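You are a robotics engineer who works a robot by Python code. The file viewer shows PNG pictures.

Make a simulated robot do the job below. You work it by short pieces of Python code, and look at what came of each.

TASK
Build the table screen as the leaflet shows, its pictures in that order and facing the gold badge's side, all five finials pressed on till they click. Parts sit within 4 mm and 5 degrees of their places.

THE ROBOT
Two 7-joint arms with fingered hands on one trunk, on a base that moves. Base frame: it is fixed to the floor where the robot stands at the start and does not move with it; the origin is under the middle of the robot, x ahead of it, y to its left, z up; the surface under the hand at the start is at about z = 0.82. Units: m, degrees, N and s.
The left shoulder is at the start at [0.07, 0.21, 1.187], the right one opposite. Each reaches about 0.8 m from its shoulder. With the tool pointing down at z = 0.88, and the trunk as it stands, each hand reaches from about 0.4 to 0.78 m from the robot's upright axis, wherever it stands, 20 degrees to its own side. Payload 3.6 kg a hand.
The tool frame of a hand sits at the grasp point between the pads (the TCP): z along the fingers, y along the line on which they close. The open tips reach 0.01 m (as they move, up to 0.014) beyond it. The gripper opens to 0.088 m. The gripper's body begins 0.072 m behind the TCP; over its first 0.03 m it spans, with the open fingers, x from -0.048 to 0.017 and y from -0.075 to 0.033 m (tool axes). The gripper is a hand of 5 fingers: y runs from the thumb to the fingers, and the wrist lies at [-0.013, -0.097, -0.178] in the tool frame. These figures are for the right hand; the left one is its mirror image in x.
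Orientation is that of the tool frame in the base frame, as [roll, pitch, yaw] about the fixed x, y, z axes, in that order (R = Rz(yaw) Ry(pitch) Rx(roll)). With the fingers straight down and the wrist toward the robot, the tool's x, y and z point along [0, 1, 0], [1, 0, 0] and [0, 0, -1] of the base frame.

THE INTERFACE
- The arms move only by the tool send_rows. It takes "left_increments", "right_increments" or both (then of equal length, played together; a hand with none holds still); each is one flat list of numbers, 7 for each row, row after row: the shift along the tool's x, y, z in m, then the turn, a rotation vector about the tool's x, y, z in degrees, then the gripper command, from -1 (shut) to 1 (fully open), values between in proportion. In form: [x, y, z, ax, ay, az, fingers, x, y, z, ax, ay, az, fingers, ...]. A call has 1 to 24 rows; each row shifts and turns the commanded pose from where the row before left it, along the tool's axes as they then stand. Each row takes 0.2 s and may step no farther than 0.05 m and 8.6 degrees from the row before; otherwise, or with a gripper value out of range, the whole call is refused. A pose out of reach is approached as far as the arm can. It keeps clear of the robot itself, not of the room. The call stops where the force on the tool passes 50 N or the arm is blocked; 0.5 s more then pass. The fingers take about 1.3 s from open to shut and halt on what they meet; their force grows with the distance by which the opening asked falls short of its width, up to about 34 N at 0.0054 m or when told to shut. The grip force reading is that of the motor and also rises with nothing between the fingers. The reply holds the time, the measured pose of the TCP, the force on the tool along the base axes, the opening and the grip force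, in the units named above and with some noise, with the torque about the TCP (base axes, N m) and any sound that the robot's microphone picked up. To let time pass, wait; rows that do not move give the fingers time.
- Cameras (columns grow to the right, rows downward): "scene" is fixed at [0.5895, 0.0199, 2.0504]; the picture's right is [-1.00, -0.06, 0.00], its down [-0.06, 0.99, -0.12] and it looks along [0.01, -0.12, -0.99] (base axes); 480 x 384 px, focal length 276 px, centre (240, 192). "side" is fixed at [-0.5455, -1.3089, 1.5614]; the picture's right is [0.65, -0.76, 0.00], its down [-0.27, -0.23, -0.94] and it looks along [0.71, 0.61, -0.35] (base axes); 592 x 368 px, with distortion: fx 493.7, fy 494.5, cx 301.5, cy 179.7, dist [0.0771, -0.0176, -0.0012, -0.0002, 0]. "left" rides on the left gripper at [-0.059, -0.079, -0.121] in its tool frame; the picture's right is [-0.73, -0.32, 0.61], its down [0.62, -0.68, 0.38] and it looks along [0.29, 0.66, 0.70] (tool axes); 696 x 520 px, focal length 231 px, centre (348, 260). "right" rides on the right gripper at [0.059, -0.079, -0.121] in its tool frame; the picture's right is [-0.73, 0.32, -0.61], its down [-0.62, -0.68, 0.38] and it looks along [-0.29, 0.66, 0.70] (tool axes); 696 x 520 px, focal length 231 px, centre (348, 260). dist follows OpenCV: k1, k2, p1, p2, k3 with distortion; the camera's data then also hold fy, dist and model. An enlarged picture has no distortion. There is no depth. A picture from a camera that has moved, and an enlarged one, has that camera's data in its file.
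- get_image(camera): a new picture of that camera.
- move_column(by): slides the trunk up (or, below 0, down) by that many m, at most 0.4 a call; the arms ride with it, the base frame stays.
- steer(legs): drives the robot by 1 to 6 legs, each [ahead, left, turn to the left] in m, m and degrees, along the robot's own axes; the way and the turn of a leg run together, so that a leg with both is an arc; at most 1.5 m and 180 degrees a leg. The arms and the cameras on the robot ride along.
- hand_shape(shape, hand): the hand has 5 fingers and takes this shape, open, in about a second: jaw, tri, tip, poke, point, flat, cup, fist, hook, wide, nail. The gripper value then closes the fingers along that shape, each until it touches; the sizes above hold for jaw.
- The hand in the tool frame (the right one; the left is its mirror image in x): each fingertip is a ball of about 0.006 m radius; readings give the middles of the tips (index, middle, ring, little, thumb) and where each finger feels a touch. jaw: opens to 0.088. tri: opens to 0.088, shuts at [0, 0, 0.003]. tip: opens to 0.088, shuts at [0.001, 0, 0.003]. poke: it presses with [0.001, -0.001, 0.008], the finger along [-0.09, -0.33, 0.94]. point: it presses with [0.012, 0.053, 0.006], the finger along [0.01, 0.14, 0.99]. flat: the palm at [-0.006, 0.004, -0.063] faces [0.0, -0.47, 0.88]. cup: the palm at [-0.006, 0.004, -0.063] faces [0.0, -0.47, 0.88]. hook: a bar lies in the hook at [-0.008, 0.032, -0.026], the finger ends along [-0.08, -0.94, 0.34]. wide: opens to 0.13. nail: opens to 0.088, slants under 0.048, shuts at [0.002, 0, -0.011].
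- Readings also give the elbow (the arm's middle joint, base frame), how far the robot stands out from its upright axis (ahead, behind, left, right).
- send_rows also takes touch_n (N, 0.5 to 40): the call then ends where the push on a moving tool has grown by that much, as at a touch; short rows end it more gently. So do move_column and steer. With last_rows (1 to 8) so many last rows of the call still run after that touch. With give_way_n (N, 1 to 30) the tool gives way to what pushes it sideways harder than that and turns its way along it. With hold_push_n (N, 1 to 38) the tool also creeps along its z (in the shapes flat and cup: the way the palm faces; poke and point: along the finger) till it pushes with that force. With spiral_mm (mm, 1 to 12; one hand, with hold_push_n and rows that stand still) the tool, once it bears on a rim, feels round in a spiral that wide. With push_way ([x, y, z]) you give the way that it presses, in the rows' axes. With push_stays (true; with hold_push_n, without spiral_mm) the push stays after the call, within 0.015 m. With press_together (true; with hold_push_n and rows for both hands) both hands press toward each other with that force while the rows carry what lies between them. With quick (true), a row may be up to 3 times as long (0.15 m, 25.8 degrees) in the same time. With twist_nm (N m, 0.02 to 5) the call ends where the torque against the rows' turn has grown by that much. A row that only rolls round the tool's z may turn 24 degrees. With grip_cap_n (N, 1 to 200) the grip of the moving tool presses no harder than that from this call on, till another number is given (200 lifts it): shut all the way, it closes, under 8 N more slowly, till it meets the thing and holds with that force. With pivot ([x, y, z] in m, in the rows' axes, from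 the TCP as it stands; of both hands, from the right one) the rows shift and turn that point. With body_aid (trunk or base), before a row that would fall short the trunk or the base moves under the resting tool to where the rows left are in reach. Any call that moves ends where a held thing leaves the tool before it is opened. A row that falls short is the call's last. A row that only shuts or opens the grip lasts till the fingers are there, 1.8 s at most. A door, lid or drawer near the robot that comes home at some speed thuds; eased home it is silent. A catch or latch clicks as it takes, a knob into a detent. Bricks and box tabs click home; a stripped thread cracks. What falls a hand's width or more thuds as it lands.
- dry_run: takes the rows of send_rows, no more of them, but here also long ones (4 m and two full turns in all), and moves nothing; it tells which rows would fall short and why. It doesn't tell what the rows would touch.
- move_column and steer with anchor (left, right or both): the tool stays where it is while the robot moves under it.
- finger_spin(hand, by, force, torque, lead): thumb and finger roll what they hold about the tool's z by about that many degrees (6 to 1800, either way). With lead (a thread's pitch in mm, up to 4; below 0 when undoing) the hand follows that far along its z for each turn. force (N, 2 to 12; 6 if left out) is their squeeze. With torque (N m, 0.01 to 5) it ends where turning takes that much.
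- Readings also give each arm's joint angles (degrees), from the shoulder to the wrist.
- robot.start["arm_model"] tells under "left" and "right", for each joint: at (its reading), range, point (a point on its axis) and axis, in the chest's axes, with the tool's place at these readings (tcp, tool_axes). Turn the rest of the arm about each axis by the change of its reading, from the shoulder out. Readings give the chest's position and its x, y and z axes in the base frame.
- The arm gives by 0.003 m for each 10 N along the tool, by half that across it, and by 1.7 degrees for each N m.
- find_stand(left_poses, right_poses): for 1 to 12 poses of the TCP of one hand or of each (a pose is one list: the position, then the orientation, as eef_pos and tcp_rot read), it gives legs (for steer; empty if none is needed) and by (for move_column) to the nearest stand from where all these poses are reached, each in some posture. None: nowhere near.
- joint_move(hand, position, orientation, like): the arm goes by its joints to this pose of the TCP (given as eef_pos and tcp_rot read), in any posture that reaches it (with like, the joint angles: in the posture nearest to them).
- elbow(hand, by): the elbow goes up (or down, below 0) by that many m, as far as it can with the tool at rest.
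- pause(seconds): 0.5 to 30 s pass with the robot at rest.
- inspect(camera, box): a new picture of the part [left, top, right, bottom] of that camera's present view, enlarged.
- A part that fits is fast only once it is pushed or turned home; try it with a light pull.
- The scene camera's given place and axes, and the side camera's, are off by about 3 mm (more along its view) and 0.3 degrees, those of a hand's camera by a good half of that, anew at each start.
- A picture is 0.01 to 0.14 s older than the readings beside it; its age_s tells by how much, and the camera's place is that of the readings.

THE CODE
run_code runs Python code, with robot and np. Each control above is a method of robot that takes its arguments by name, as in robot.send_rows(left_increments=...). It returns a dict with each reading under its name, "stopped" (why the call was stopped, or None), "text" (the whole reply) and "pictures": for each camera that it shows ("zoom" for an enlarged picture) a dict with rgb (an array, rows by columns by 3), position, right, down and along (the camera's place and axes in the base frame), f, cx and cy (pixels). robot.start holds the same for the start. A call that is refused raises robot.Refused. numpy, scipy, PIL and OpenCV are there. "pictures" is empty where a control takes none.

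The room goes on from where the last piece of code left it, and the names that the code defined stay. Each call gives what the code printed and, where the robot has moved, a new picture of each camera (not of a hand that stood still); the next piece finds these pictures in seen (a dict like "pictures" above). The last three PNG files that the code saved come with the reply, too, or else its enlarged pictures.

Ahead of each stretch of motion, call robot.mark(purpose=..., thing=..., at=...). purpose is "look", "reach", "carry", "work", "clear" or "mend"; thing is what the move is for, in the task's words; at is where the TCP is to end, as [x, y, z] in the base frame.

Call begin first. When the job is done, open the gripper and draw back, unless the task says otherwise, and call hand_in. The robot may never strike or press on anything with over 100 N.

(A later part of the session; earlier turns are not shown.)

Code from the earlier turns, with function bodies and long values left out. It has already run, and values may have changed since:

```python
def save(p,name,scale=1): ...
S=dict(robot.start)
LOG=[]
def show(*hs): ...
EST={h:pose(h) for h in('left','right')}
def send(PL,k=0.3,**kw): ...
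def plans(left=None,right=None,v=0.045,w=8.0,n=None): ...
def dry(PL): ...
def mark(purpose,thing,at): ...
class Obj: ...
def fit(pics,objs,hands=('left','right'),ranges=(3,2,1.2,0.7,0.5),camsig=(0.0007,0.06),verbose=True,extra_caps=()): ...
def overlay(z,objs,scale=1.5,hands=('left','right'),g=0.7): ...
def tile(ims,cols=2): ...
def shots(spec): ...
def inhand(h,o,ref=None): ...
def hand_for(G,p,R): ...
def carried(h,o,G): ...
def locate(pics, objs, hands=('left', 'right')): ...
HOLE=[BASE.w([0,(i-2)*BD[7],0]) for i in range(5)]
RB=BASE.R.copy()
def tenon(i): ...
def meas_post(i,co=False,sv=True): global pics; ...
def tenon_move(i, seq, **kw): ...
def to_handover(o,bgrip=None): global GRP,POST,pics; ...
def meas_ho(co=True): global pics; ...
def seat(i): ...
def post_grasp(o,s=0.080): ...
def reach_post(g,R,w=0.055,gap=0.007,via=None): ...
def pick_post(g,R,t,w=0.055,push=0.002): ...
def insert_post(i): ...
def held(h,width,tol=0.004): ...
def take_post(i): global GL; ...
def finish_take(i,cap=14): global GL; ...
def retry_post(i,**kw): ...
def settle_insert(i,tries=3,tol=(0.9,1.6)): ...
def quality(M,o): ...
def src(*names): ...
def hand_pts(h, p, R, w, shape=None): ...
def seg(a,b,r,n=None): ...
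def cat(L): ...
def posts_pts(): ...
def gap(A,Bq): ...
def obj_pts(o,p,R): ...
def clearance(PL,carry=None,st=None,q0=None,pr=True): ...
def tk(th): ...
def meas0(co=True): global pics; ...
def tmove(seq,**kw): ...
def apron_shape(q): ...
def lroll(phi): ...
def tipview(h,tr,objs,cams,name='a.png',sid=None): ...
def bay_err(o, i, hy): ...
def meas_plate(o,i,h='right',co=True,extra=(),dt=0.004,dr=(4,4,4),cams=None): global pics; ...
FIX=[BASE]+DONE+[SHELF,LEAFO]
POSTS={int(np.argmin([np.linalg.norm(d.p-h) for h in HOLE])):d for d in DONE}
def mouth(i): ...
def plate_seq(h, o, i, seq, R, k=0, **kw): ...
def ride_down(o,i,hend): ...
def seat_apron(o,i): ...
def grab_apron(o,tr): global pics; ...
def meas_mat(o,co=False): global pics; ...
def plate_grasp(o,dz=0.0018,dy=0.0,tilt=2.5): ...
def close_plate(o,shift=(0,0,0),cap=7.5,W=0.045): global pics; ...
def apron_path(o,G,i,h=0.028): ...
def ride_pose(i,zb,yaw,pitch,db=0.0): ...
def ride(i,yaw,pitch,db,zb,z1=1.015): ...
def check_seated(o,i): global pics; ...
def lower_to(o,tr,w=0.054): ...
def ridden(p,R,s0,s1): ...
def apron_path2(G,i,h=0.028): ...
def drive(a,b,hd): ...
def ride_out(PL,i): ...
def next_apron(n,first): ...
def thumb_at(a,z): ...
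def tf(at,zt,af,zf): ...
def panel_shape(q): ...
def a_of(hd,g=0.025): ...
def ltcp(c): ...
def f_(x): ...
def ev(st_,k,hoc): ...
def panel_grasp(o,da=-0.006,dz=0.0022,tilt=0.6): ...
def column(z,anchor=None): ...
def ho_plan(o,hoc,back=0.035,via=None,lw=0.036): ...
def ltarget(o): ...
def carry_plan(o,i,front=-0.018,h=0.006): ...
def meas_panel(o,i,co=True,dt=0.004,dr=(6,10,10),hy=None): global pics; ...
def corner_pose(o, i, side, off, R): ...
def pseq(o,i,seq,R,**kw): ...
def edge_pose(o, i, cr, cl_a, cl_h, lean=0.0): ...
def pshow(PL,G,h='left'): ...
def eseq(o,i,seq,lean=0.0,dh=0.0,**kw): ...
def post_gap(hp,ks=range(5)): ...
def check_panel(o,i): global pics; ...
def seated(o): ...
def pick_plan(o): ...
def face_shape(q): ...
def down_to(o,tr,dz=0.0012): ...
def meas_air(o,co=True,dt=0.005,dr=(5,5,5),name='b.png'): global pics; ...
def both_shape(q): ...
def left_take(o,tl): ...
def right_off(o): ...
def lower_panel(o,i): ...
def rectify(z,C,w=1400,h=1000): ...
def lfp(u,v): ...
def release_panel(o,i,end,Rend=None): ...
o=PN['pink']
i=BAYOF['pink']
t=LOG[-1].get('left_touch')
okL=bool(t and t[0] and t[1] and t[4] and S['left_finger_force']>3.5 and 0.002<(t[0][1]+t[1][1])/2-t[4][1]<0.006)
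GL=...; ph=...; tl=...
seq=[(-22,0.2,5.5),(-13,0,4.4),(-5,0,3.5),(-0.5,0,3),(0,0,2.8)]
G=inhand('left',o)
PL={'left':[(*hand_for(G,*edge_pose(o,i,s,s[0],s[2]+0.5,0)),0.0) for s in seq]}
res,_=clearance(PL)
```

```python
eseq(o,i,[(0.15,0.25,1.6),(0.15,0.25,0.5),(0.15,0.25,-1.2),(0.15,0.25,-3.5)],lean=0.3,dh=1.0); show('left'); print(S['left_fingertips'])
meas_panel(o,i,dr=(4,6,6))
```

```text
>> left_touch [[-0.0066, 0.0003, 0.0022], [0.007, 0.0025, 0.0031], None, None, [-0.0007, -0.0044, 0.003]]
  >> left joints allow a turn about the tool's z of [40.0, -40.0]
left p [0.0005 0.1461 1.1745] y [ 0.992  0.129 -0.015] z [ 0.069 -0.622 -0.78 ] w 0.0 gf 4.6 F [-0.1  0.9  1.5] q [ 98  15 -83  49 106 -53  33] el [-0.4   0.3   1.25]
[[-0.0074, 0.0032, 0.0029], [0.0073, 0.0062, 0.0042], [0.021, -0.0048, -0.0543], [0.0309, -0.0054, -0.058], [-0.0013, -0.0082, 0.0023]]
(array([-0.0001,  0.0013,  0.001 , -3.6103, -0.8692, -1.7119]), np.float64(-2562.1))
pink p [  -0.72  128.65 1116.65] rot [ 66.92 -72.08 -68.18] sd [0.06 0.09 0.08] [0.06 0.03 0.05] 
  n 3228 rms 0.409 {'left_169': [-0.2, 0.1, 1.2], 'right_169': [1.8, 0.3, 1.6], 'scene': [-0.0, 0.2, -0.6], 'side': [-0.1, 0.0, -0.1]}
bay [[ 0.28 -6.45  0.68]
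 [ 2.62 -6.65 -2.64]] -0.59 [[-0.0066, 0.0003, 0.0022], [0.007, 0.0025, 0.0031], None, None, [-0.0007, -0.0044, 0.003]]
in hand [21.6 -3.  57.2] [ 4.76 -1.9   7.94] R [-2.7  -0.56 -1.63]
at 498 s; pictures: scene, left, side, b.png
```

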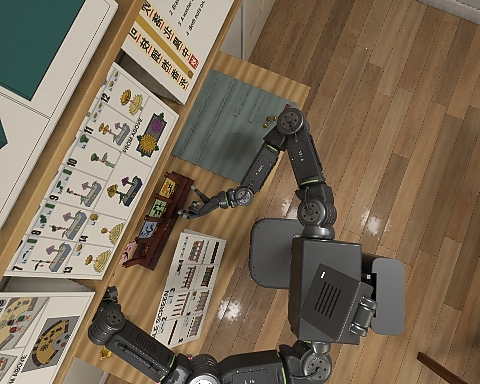

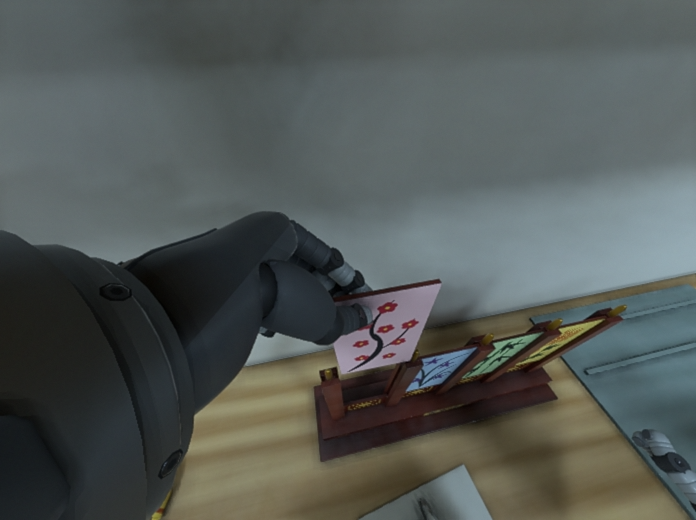

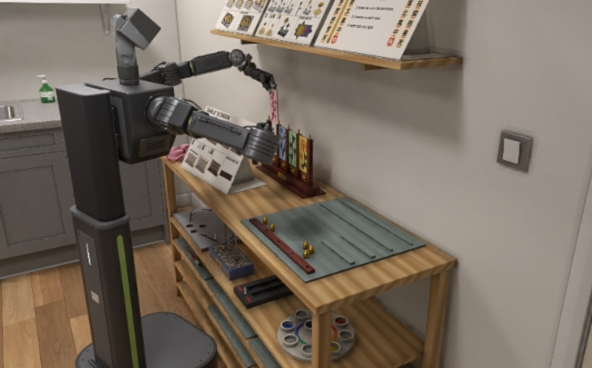

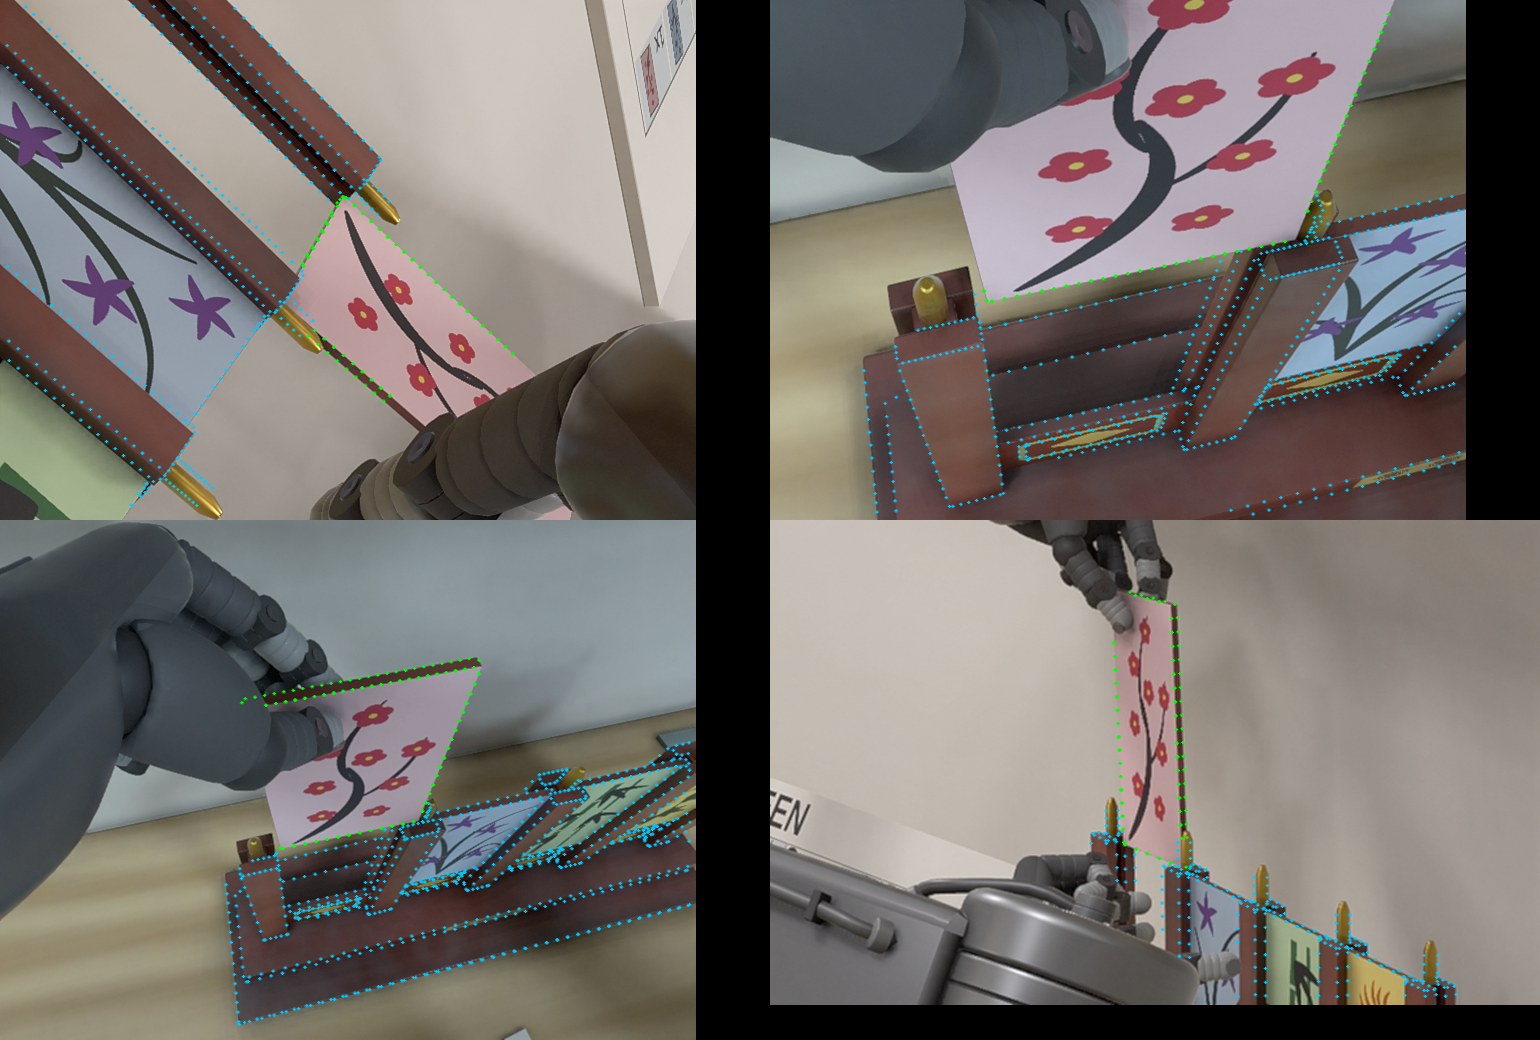

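```python
pe,Re=EST['left']; mark('mend','pink picture panel',pe+[0,0.002,0.0075])
send({'left':[(pe+[0,0.0005,0.004],Re,0.0),(pe+[0,0.002,0.0075],Re,0.0)]},k=0); show('left'); print(S['left_fingertips'])
o.p=o.p+[0,0.003,0.005]
meas_panel(o,i,dr=(5,6,6))
```

```text
>> left_touch [[-0.0079, 0.0, 0.0033], [0.0072, 0.0012, 0.0026], None, None, [-0.0009, -0.0033, 0.0036]]
  >> left joints allow a turn about the tool's z of [40.0, -40.0]
left p [0.0001 0.149  1.181 ] y [ 0.992  0.128 -0.016] z [ 0.067 -0.62  -0.781] w 0.0009 gf 4.7 F [ 0.2 -0.2  0.4] q [ 98  15 -82  48 106 -54  32] el [-0.39  0.3   1.25]
[[-0.0079, 0.0041, 0.003], [0.0077, 0.0065, 0.0032], [0.021, -0.0048, -0.0543], [0.0309, -0.0054, -0.058], [-0.0013, -0.0082, 0.0023]]
(array([ 0.0002, -0.0018,  0.0002,  3.1002,  0.8025,  1.2107]), np.float64(-2784.6))
pink p [  -1.1   133.   1121.27] rot [ 69.27 -69.09 -69.86] sd [0.05 0.07 0.07] [0.05 0.03 0.05] 
  n 3660 rms 0.385 {'left_170': [0.1, -0.8, 0.6], 'right_170': [1.6, 0.9, 1.5], 'scene': [-0.1, -0.0, -0.2], 'side': [-0.1, -0.2, -0.1]}
bay [[-0.13  1.71  3.17]
 [ 0.43  1.62  3.95]] 0.23 [[-0.0079, 0.0, 0.0033], [0.0072, 0.0012, 0.0026], None, None, [-0.0009, -0.0033, 0.0036]]
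in hand [24.6 -3.  55.9] [4.21 1.15 6.55] R [ 0.39  0.23 -0.31]
at 498 s; pictures: scene, left, side, b.png
```

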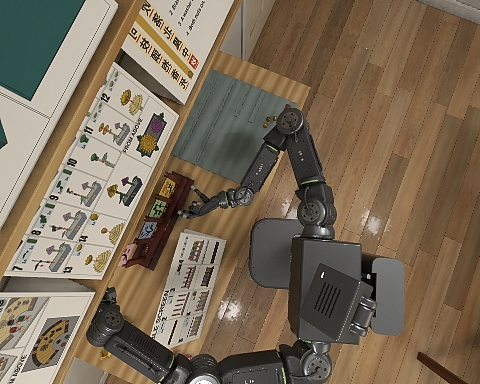

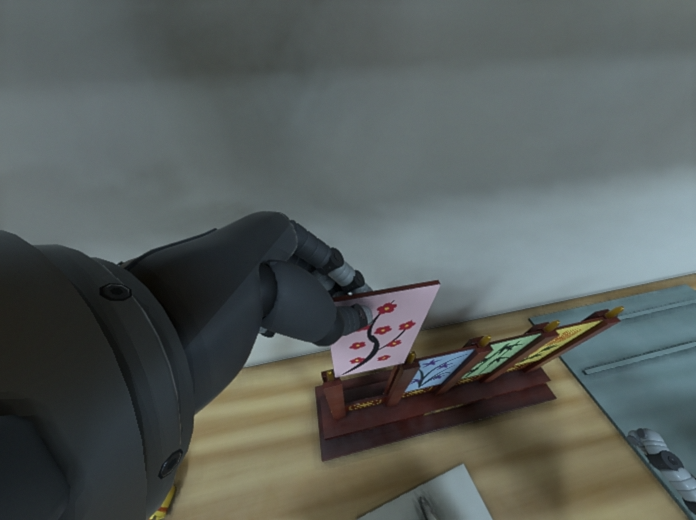

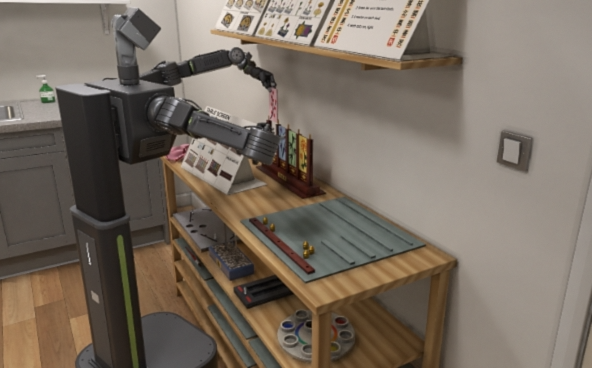

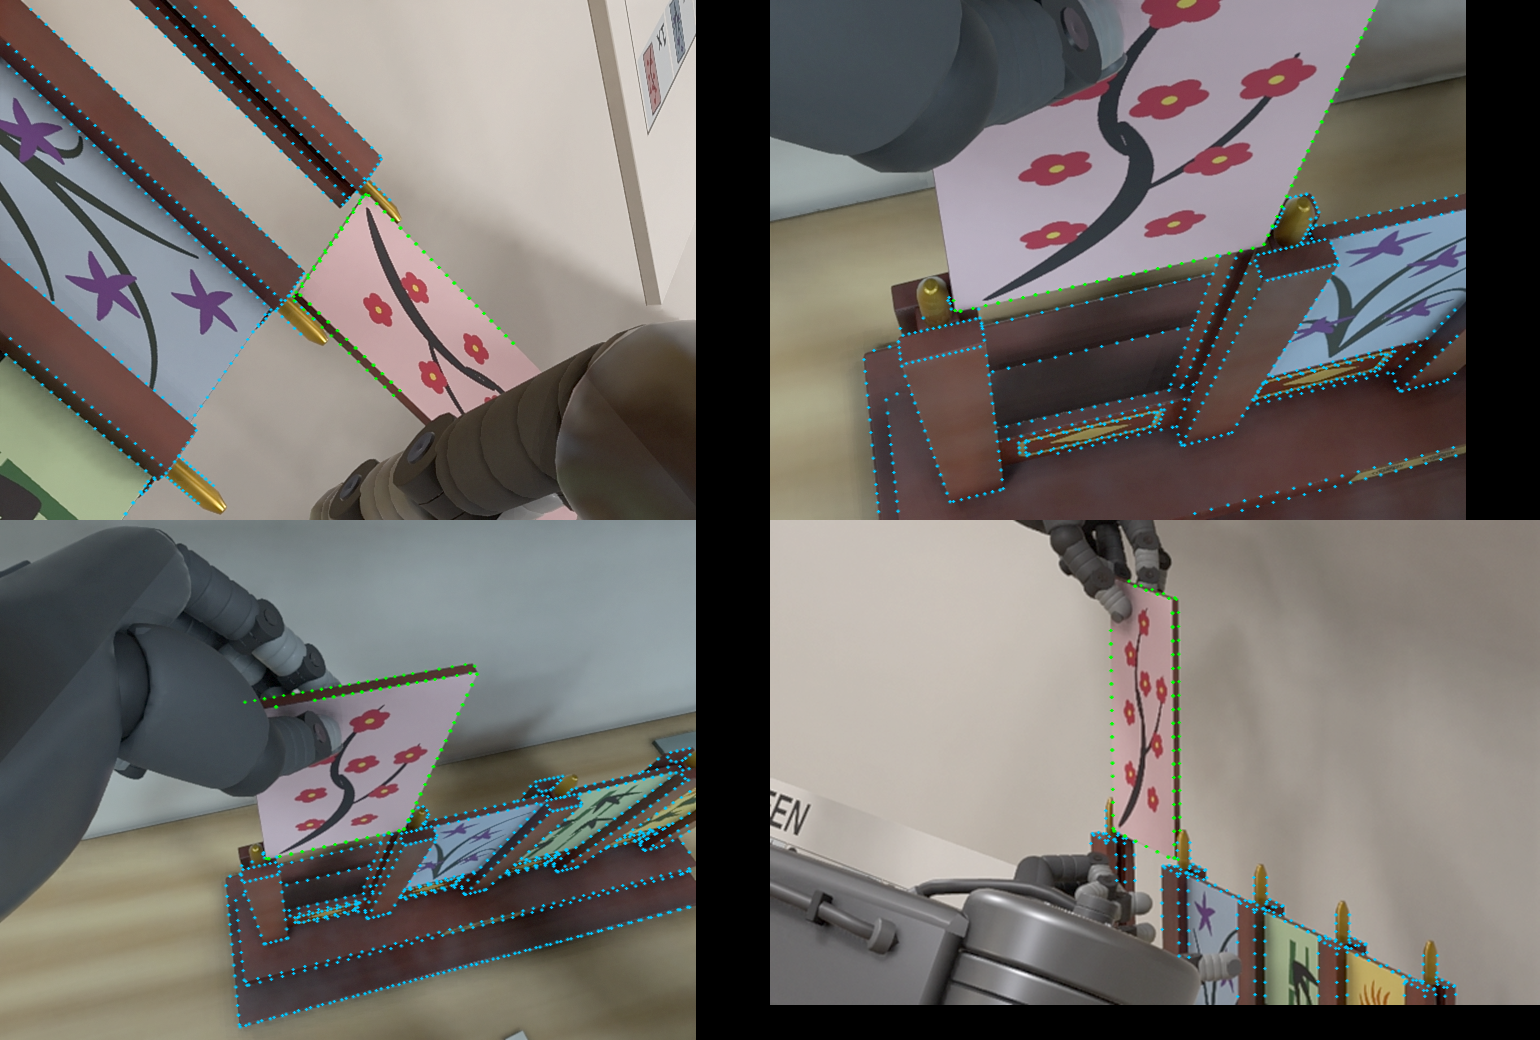

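```python
old={k:POSTS[k].w([0,0,0.1894]) for k in range(5)}
m=mouth(3)
pics=shots([('right',m,6),('right',m-[0,0.05,0.0],3.5),('right',m-[0,0.1,0.1],1.6),('left',m,5),('left',m-[0,0.05,0.08],2.0),('scene',m,6),('side',m-[0,0.1,0.03],6)])
ob=FIX+[o]; locate(pics,ob)
for k in range(5): POSTS[k].st=0.0004; POSTS[k].sr=0.5
fit(pics,ob,ranges=(1.5,1,0.7,0.5))
for k in range(5): POSTS[k].st=None; print(k,((POSTS[k].w([0,0,0.1894])-old[k])*1000).round(2),((POSTS[k].w([0,0,0.1894])-HOLE[k])@RB*1000).round(2))
print(bay_err(o,i,o.par[1]))
save(tile([overlay(z,ob,1.2) for z in [pics[0],pics[1],pics[3],pics[6]]]),'b.png')
```

```text
post5 p [ -1.97 175.68 857.16] rot [-0.07  0.04  0.65] sd [0.11 0.13 0.1 ] [0.05 0.04 0.24] 
post4 p [ -1.87  87.6  857.21] rot [-0.13  0.09 -0.66] sd [0.08 0.11 0.08] [0.04 0.03 0.22] 
post3 p [ -1.88  -0.58 857.15] rot [ 0.15  0.1  -1.05] sd [0.12 0.16 0.09] [0.07 0.05 0.31] 
post2 p [ -1.51 -88.25 857.06] rot [ 0.02  0.09 -0.49] sd [0.16 0.14 0.12] [0.06 0.06 0.34] 
post5 p [  -1.23 -176.25  857.05] rot [-0.05 -0.    0.33] sd [0.18 0.22 0.21] [0.13 0.09 0.33] 
pink p [  -1.2   133.08 1121.33] rot [ 69.28 -69.09 -69.8 ] sd [0.07 0.12 0.07] [0.05 0.03 0.04] 
  n 4632 rms 0.357 {'left_171': [-0.1, -0.6, 0.5], 'right_171': [1.5, 1.0, 1.2], 'scene': [-0.0, 0.2, -0.4], 'side': [-0.1, -0.2, -0.1]}
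0 [0.05 0.26 0.25] [  0.05   0.26 189.65]
1 [-0.17  0.01  0.05] [  0.17  -0.03 189.66]
2 [-0.35 -0.81  0.09] [ -0.07  -0.83 189.75]
3 [-0.15  0.27  0.16] [  0.01   0.23 189.82]
4 [-0.14  0.04  0.37] [ -0.14   0.04 189.77]
(array([[-0.03,  1.49,  3.09],
       [ 0.48,  1.63,  3.62]]), 0.2)
at 498 s; pictures: b.png
```

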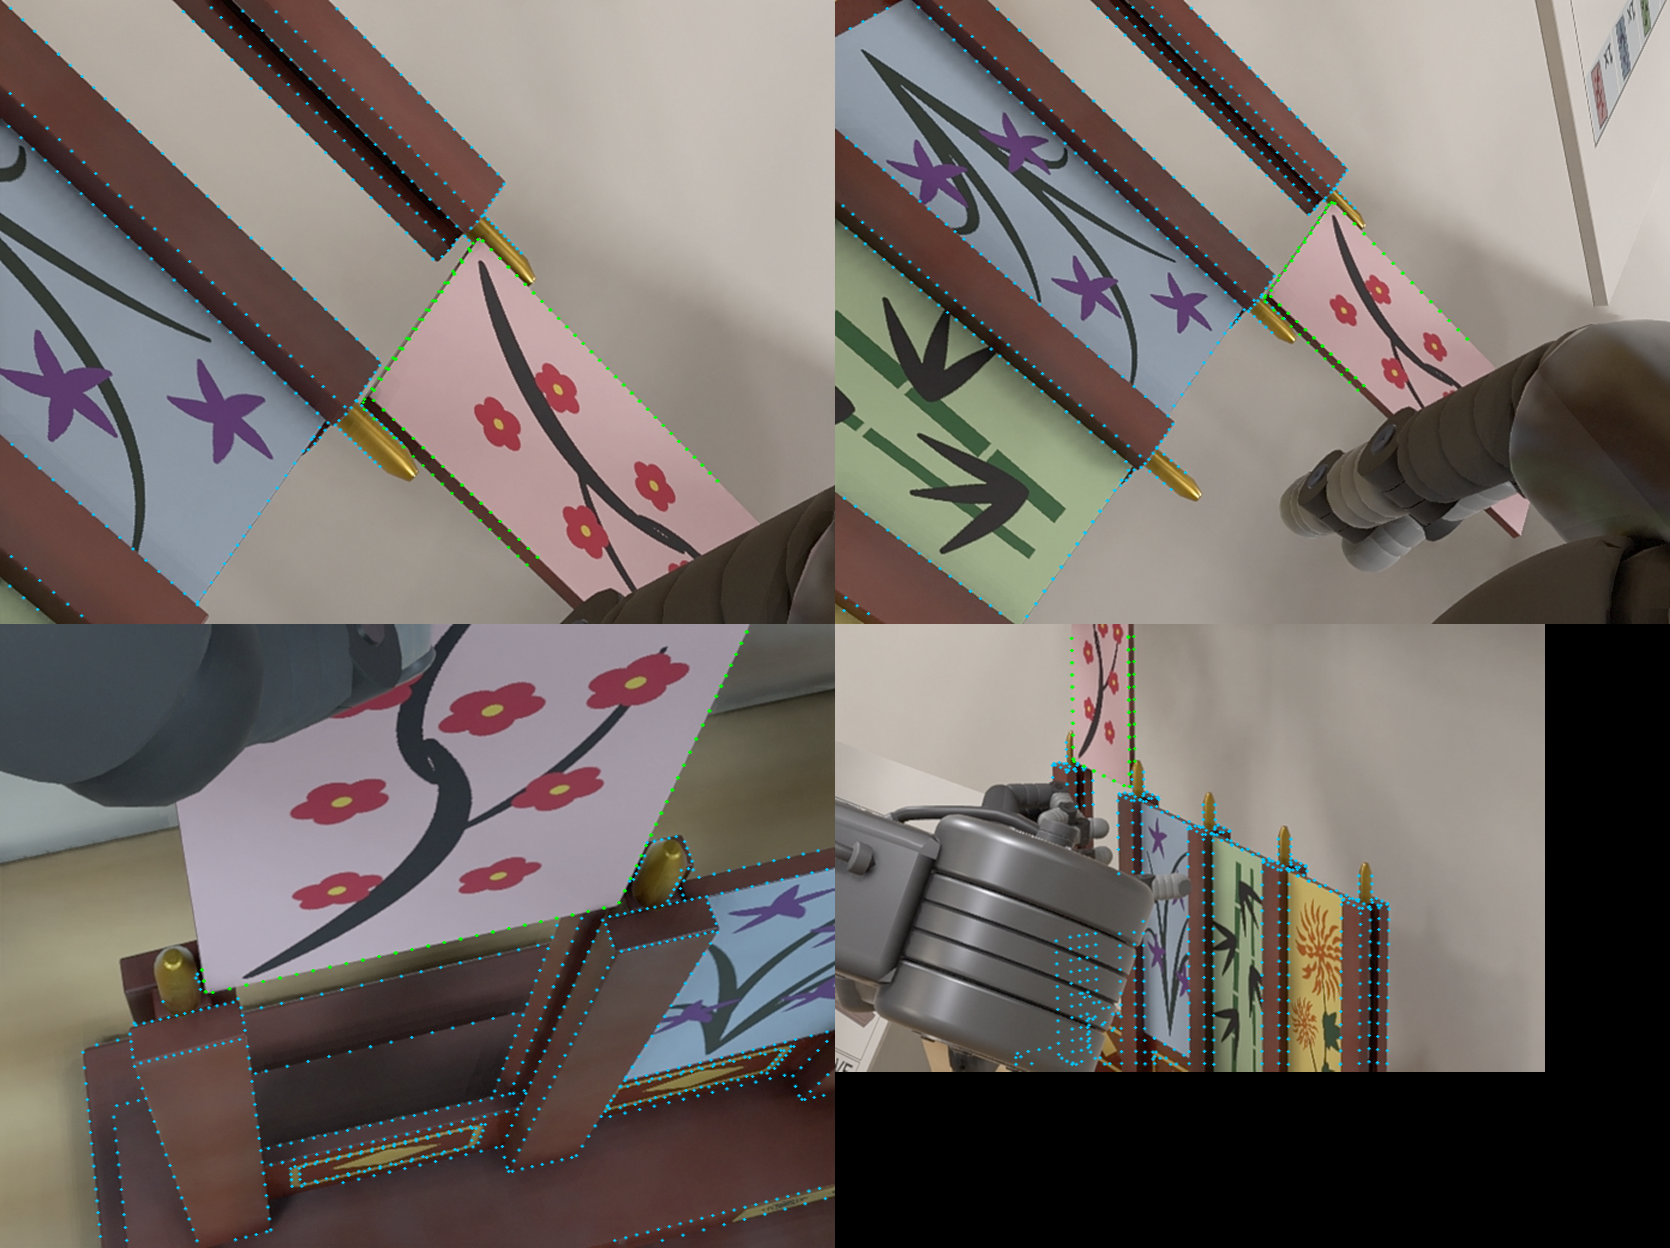

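```python
mark('carry','pink picture panel',[0,0.147,1.055])
eseq(o,i,[(0.1,0.6,2.0),(0.1,0.5,1.2)],lean=0.2,dh=0.3); show('left')
meas_panel(o,i,dr=(3,4,4))
```

```text
>> left_touch [[-0.0079, -0.0004, 0.0028], [0.008, 0.0011, 0.0023], None, None, [-0.0016, -0.0036, 0.0033]]
  >> left joints allow a turn about the tool's z of [40.0, -40.0]
left p [0.0003 0.1474 1.1781] y [ 0.992  0.127 -0.015] z [ 0.068 -0.622 -0.78 ] w 0.0013 gf 5.3 F [ 0.2  0.4 -0.4] q [ 98  15 -82  49 106 -54  33] el [-0.39  0.31  1.25]
(array([ 0.0001,  0.0007,  0.0015,  0.181 ,  0.1572, -0.2043]), np.float64(-2839.4))
pink p [  -1.43  133.07 1120.73] rot [ 69.32 -68.93 -69.87] sd [0.05 0.07 0.07] [0.05 0.03 0.05] 
  n 3666 rms 0.364 {'left_172': [0.0, -1.1, 1.0], 'right_172': [1.6, 1.1, 1.1], 'scene': [0.0, 0.1, -0.3], 'side': [-0.1, -0.2, -0.1]}
bay [[-0.33  1.6   2.42]
 [ 0.09  1.74  3.08]] 0.29 [[-0.0079, -0.0004, 0.0028], [0.008, 0.0011, 0.0023], None, None, [-0.0016, -0.0036, 0.0033]]
in hand [24.7 -3.1 55.8] [4.27 1.28 6.43] R [ 0.46  0.29 -0.21]
at 499 s; pictures: scene, side, b.png
```

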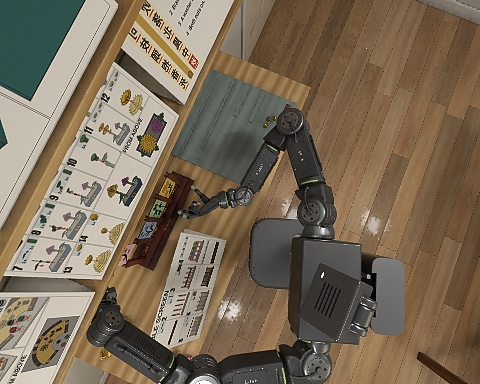

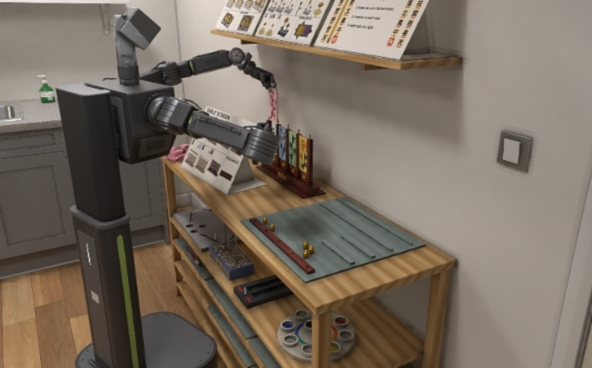

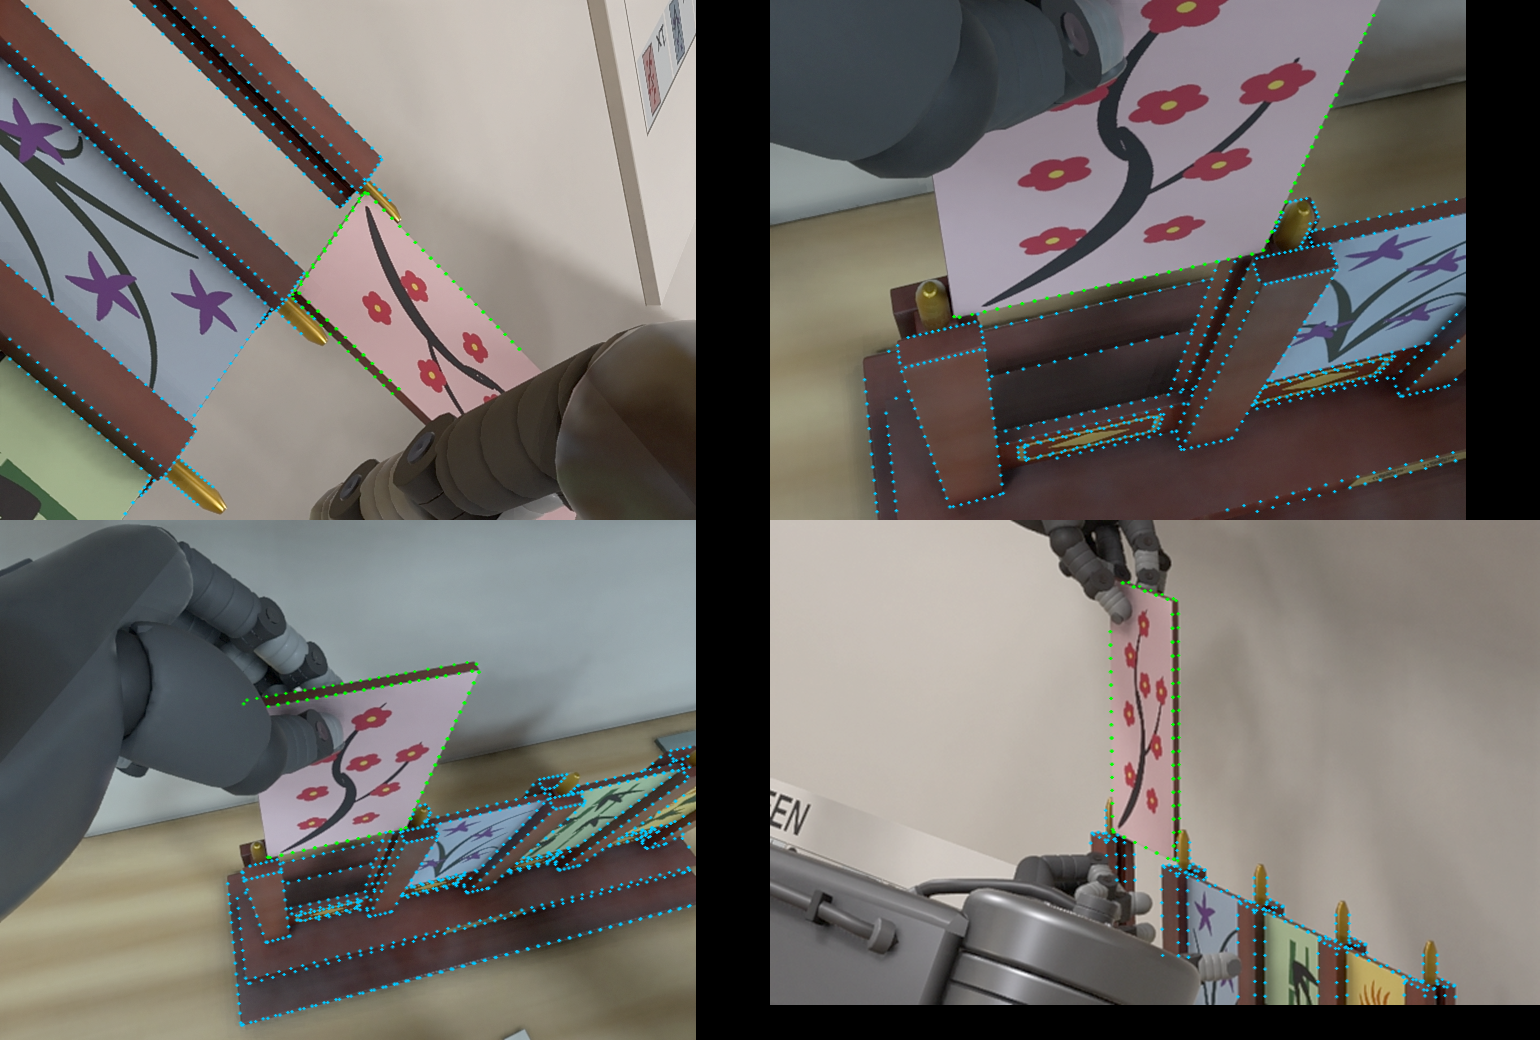

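```python
eseq(o,i,[(-0.4,0.5,1.7),(-0.4,0.35,1.0)],lean=0.25,dh=0.5); show('left')
meas_panel(o,i,dr=(3,4,4))
```

```text
>> left_touch [[-0.0087, -0.0006, 0.0028], [0.0082, 0.0014, 0.0026], None, None, [-0.0005, -0.0045, 0.0032]]
  >> left joints allow a turn about the tool's z of [40.0, -40.0]
left p [0.0001 0.1475 1.1776] y [ 0.991  0.135 -0.016] z [ 0.072 -0.621 -0.78 ] w 0.0013 gf 5.1 F [-0.8  0.2 -0.2] q [ 98  15 -83  50 106 -53  34] el [-0.4   0.31  1.25]
(array([ 0.0003,  0.0002, -0.0004, -0.0243,  0.0956,  0.3205]), np.float64(-2924.5))
pink p [  -1.45  132.08 1118.9 ] rot [ 69.54 -68.51 -69.57] sd [0.05 0.07 0.08] [0.06 0.03 0.05] 
  n 3608 rms 0.366 {'left_173': [-0.9, -0.6, 0.9], 'right_173': [1.6, 1.0, 1.1], 'scene': [0.0, 0.1, -0.3], 'side': [-0.1, -0.2, -0.1]}
bay [[-0.1   0.67  0.56]
 [-0.32  0.8   1.28]] 0.35 [[-0.0087, -0.0006, 0.0028], [0.0082, 0.0014, 0.0026], None, None, [-0.0005, -0.0045, 0.0032]]
in hand [24.7 -3.1 55.8] [4.26 1.29 6.43] R [0.5  0.35 0.28]
at 500 s; pictures: scene, side, b.png
```

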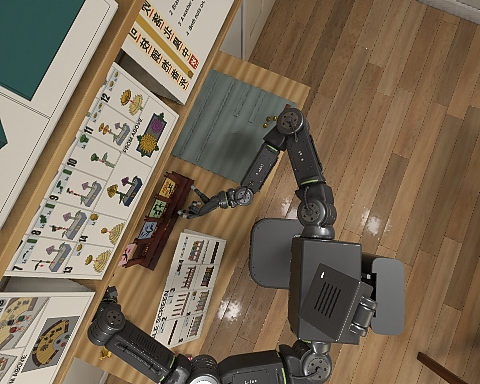

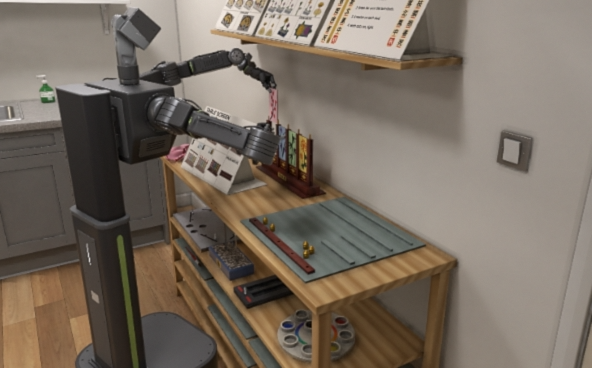

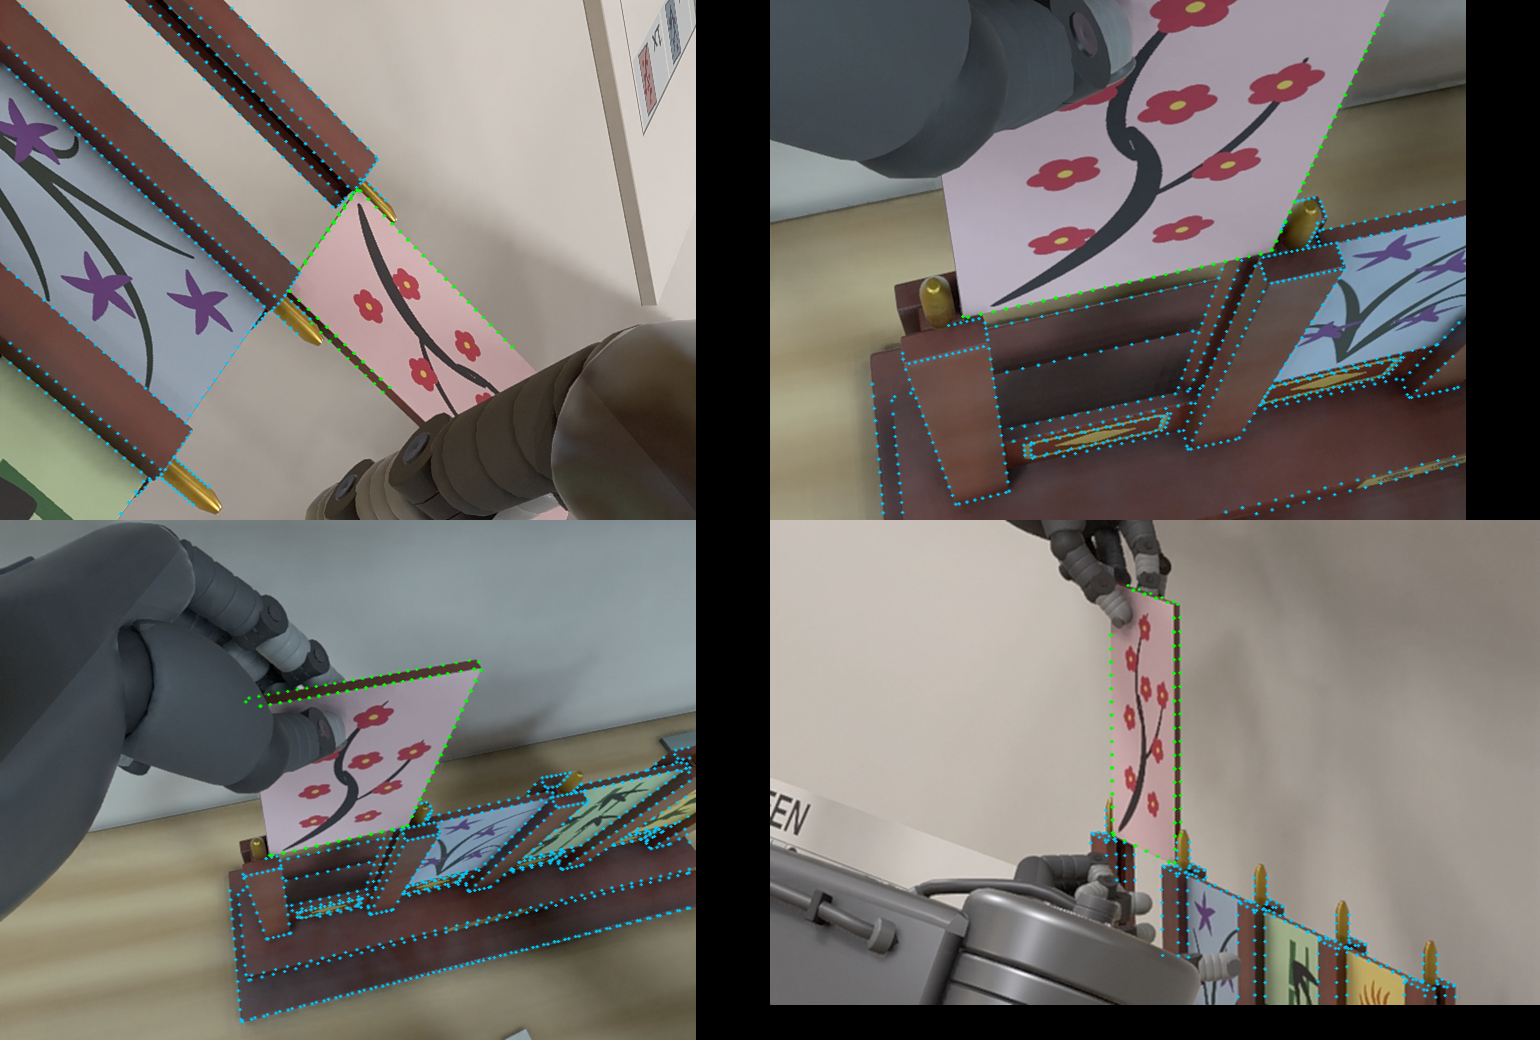

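```python
eseq(o,i,[(-0.35,0.3,0.0),(-0.35,0.3,-1.3),(-0.35,0.3,-3.0)],lean=0.35,dh=0.7); show('left')
meas_panel(o,i,dr=(4,5,5))
```

```text
>> left_touch [[-0.0083, -0.0001, 0.0036], [0.0082, 0.0012, 0.0037], None, None, [-0.001, -0.004, 0.0029]]
  >> left joints allow a turn about the tool's z of [40.0, -40.0]
left p [-0.0005  0.1469  1.1742] y [ 0.991  0.135 -0.016] z [ 0.072 -0.621 -0.78 ] w 0.0013 gf 4.7 F [-0.7  0.4  0.1] q [ 98  15 -83  50 105 -53  34] el [-0.4   0.31  1.25]
(array([ 0.    , -0.0004,  0.0005, -0.0856,  0.0552,  0.4232]), np.float64(-2731.6))
pink p [  -1.56  131.1  1115.78] rot [ 69.49 -68.45 -69.54] sd [0.05 0.07 0.09] [0.06 0.03 0.05] 
  n 3581 rms 0.369 {'left_174': [1.4, -0.6, 0.3], 'right_174': [1.6, 1.0, 1.2], 'scene': [0.0, 0.1, -0.3], 'side': [-0.1, -0.2, -0.1]}
bay [[-0.25 -0.36 -2.54]
 [-0.53 -0.22 -1.86]] 0.4 [[-0.0083, -0.0001, 0.0036], [0.0082, 0.0012, 0.0037], None, None, [-0.001, -0.004, 0.0029]]
in hand [24.6 -3.1 55.9] [4.28 1.26 6.38] R [0.47 0.4  0.33]
at 501 s; pictures: scene, left, side, b.png
```

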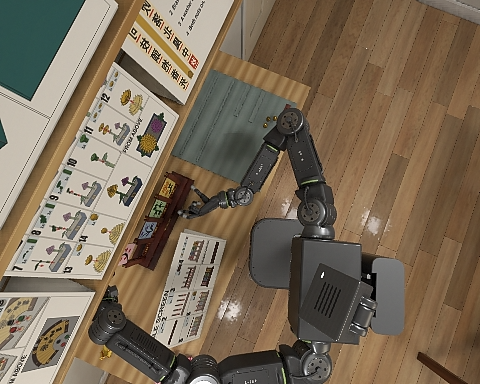

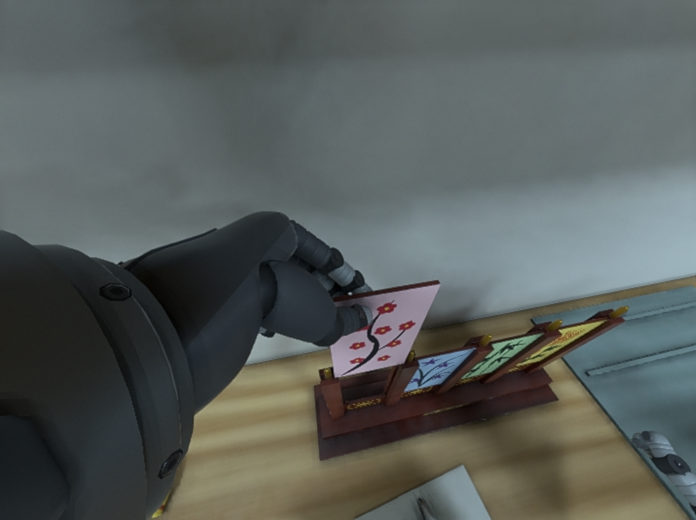

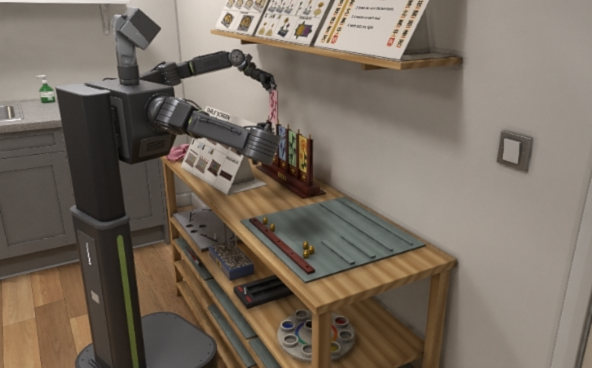

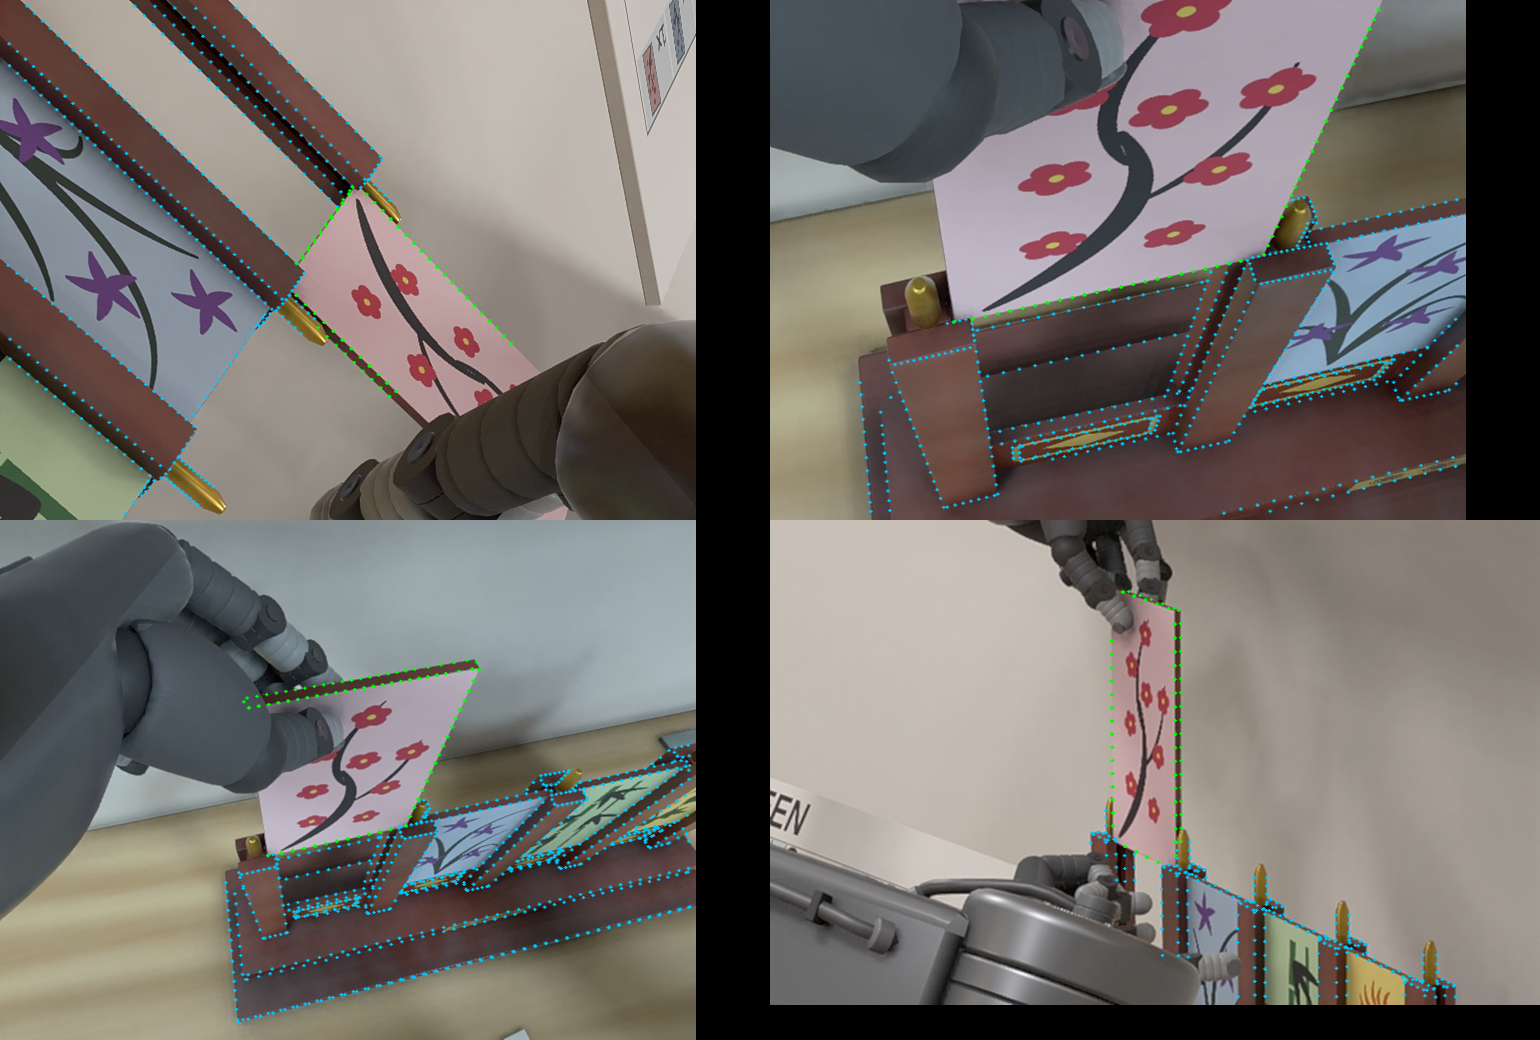

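```python
lower_panel(o,i)
```

```text
[-7, -15, -27, -42, -58, -74, -90, -106.5, -118, -123]
n 10 {'Ljm': (26, 1), 'Lleaf': (37, 9), 'Lpost': (5, 9), 'Lshelf': (29, 0), 'Rjm': (6, 0)} {'left': [78, 15, -68, 53, 87, -49, 31]}
  >> left_touch [[-0.0066, -0.001, 0.0025], [0.0082, 0.0004, 0.0028], None, None, [-0.0009, -0.0041, 0.0018]]
  >> left joints allow a turn about the tool's z of [40.0, -60.0]
left p [-0.001   0.1476  1.052 ] y [ 0.993  0.12  -0.007] z [ 0.071 -0.631 -0.773] w 0.0016 gf 5.0 F [ 0.8 -0.1  0.7] q [ 86  18 -87  55 105 -41  30] el [-0.4   0.32  1.19]
[[-0.0076, 0.0033, 0.0042], [0.0067, 0.006, 0.0032], [0.021, -0.0048, -0.0543], [0.0309, -0.0054, -0.058], [0.0002, -0.0077, 0.0022]]
(array([-0.0005,  0.0007, -0.0008,  0.794 , -0.1847, -1.3489]), np.float64(-1997.7))
pink p [ -2.47 132.74 993.97] rot [ 69.27 -70.33 -70.75] sd [0.06 0.19 0.09] [0.16 0.03 0.1 ] 
  n 2619 rms 0.408 {'left_175': [0.6, -1.3, 0.1], 'right_175': [1.2, 1.3, 1.1], 'scene': [0.0, -0.1, 0.1], 'side': [0.0, -0.1, -0.2]}
bay [[  -1.43    1.54 -124.47]
 [   0.85    1.65 -123.54]] -0.34 [[-0.0066, -0.001, 0.0025], [0.0082, 0.0004, 0.0028], None, None, [-0.0009, -0.0041, 0.0018]]
in hand [25.5 -3.4 55.5] [4.79 2.06 7.18] R [ 0.66 -0.34 -1.6 ]
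at 504 s; pictures: scene, left, side, b.png
```

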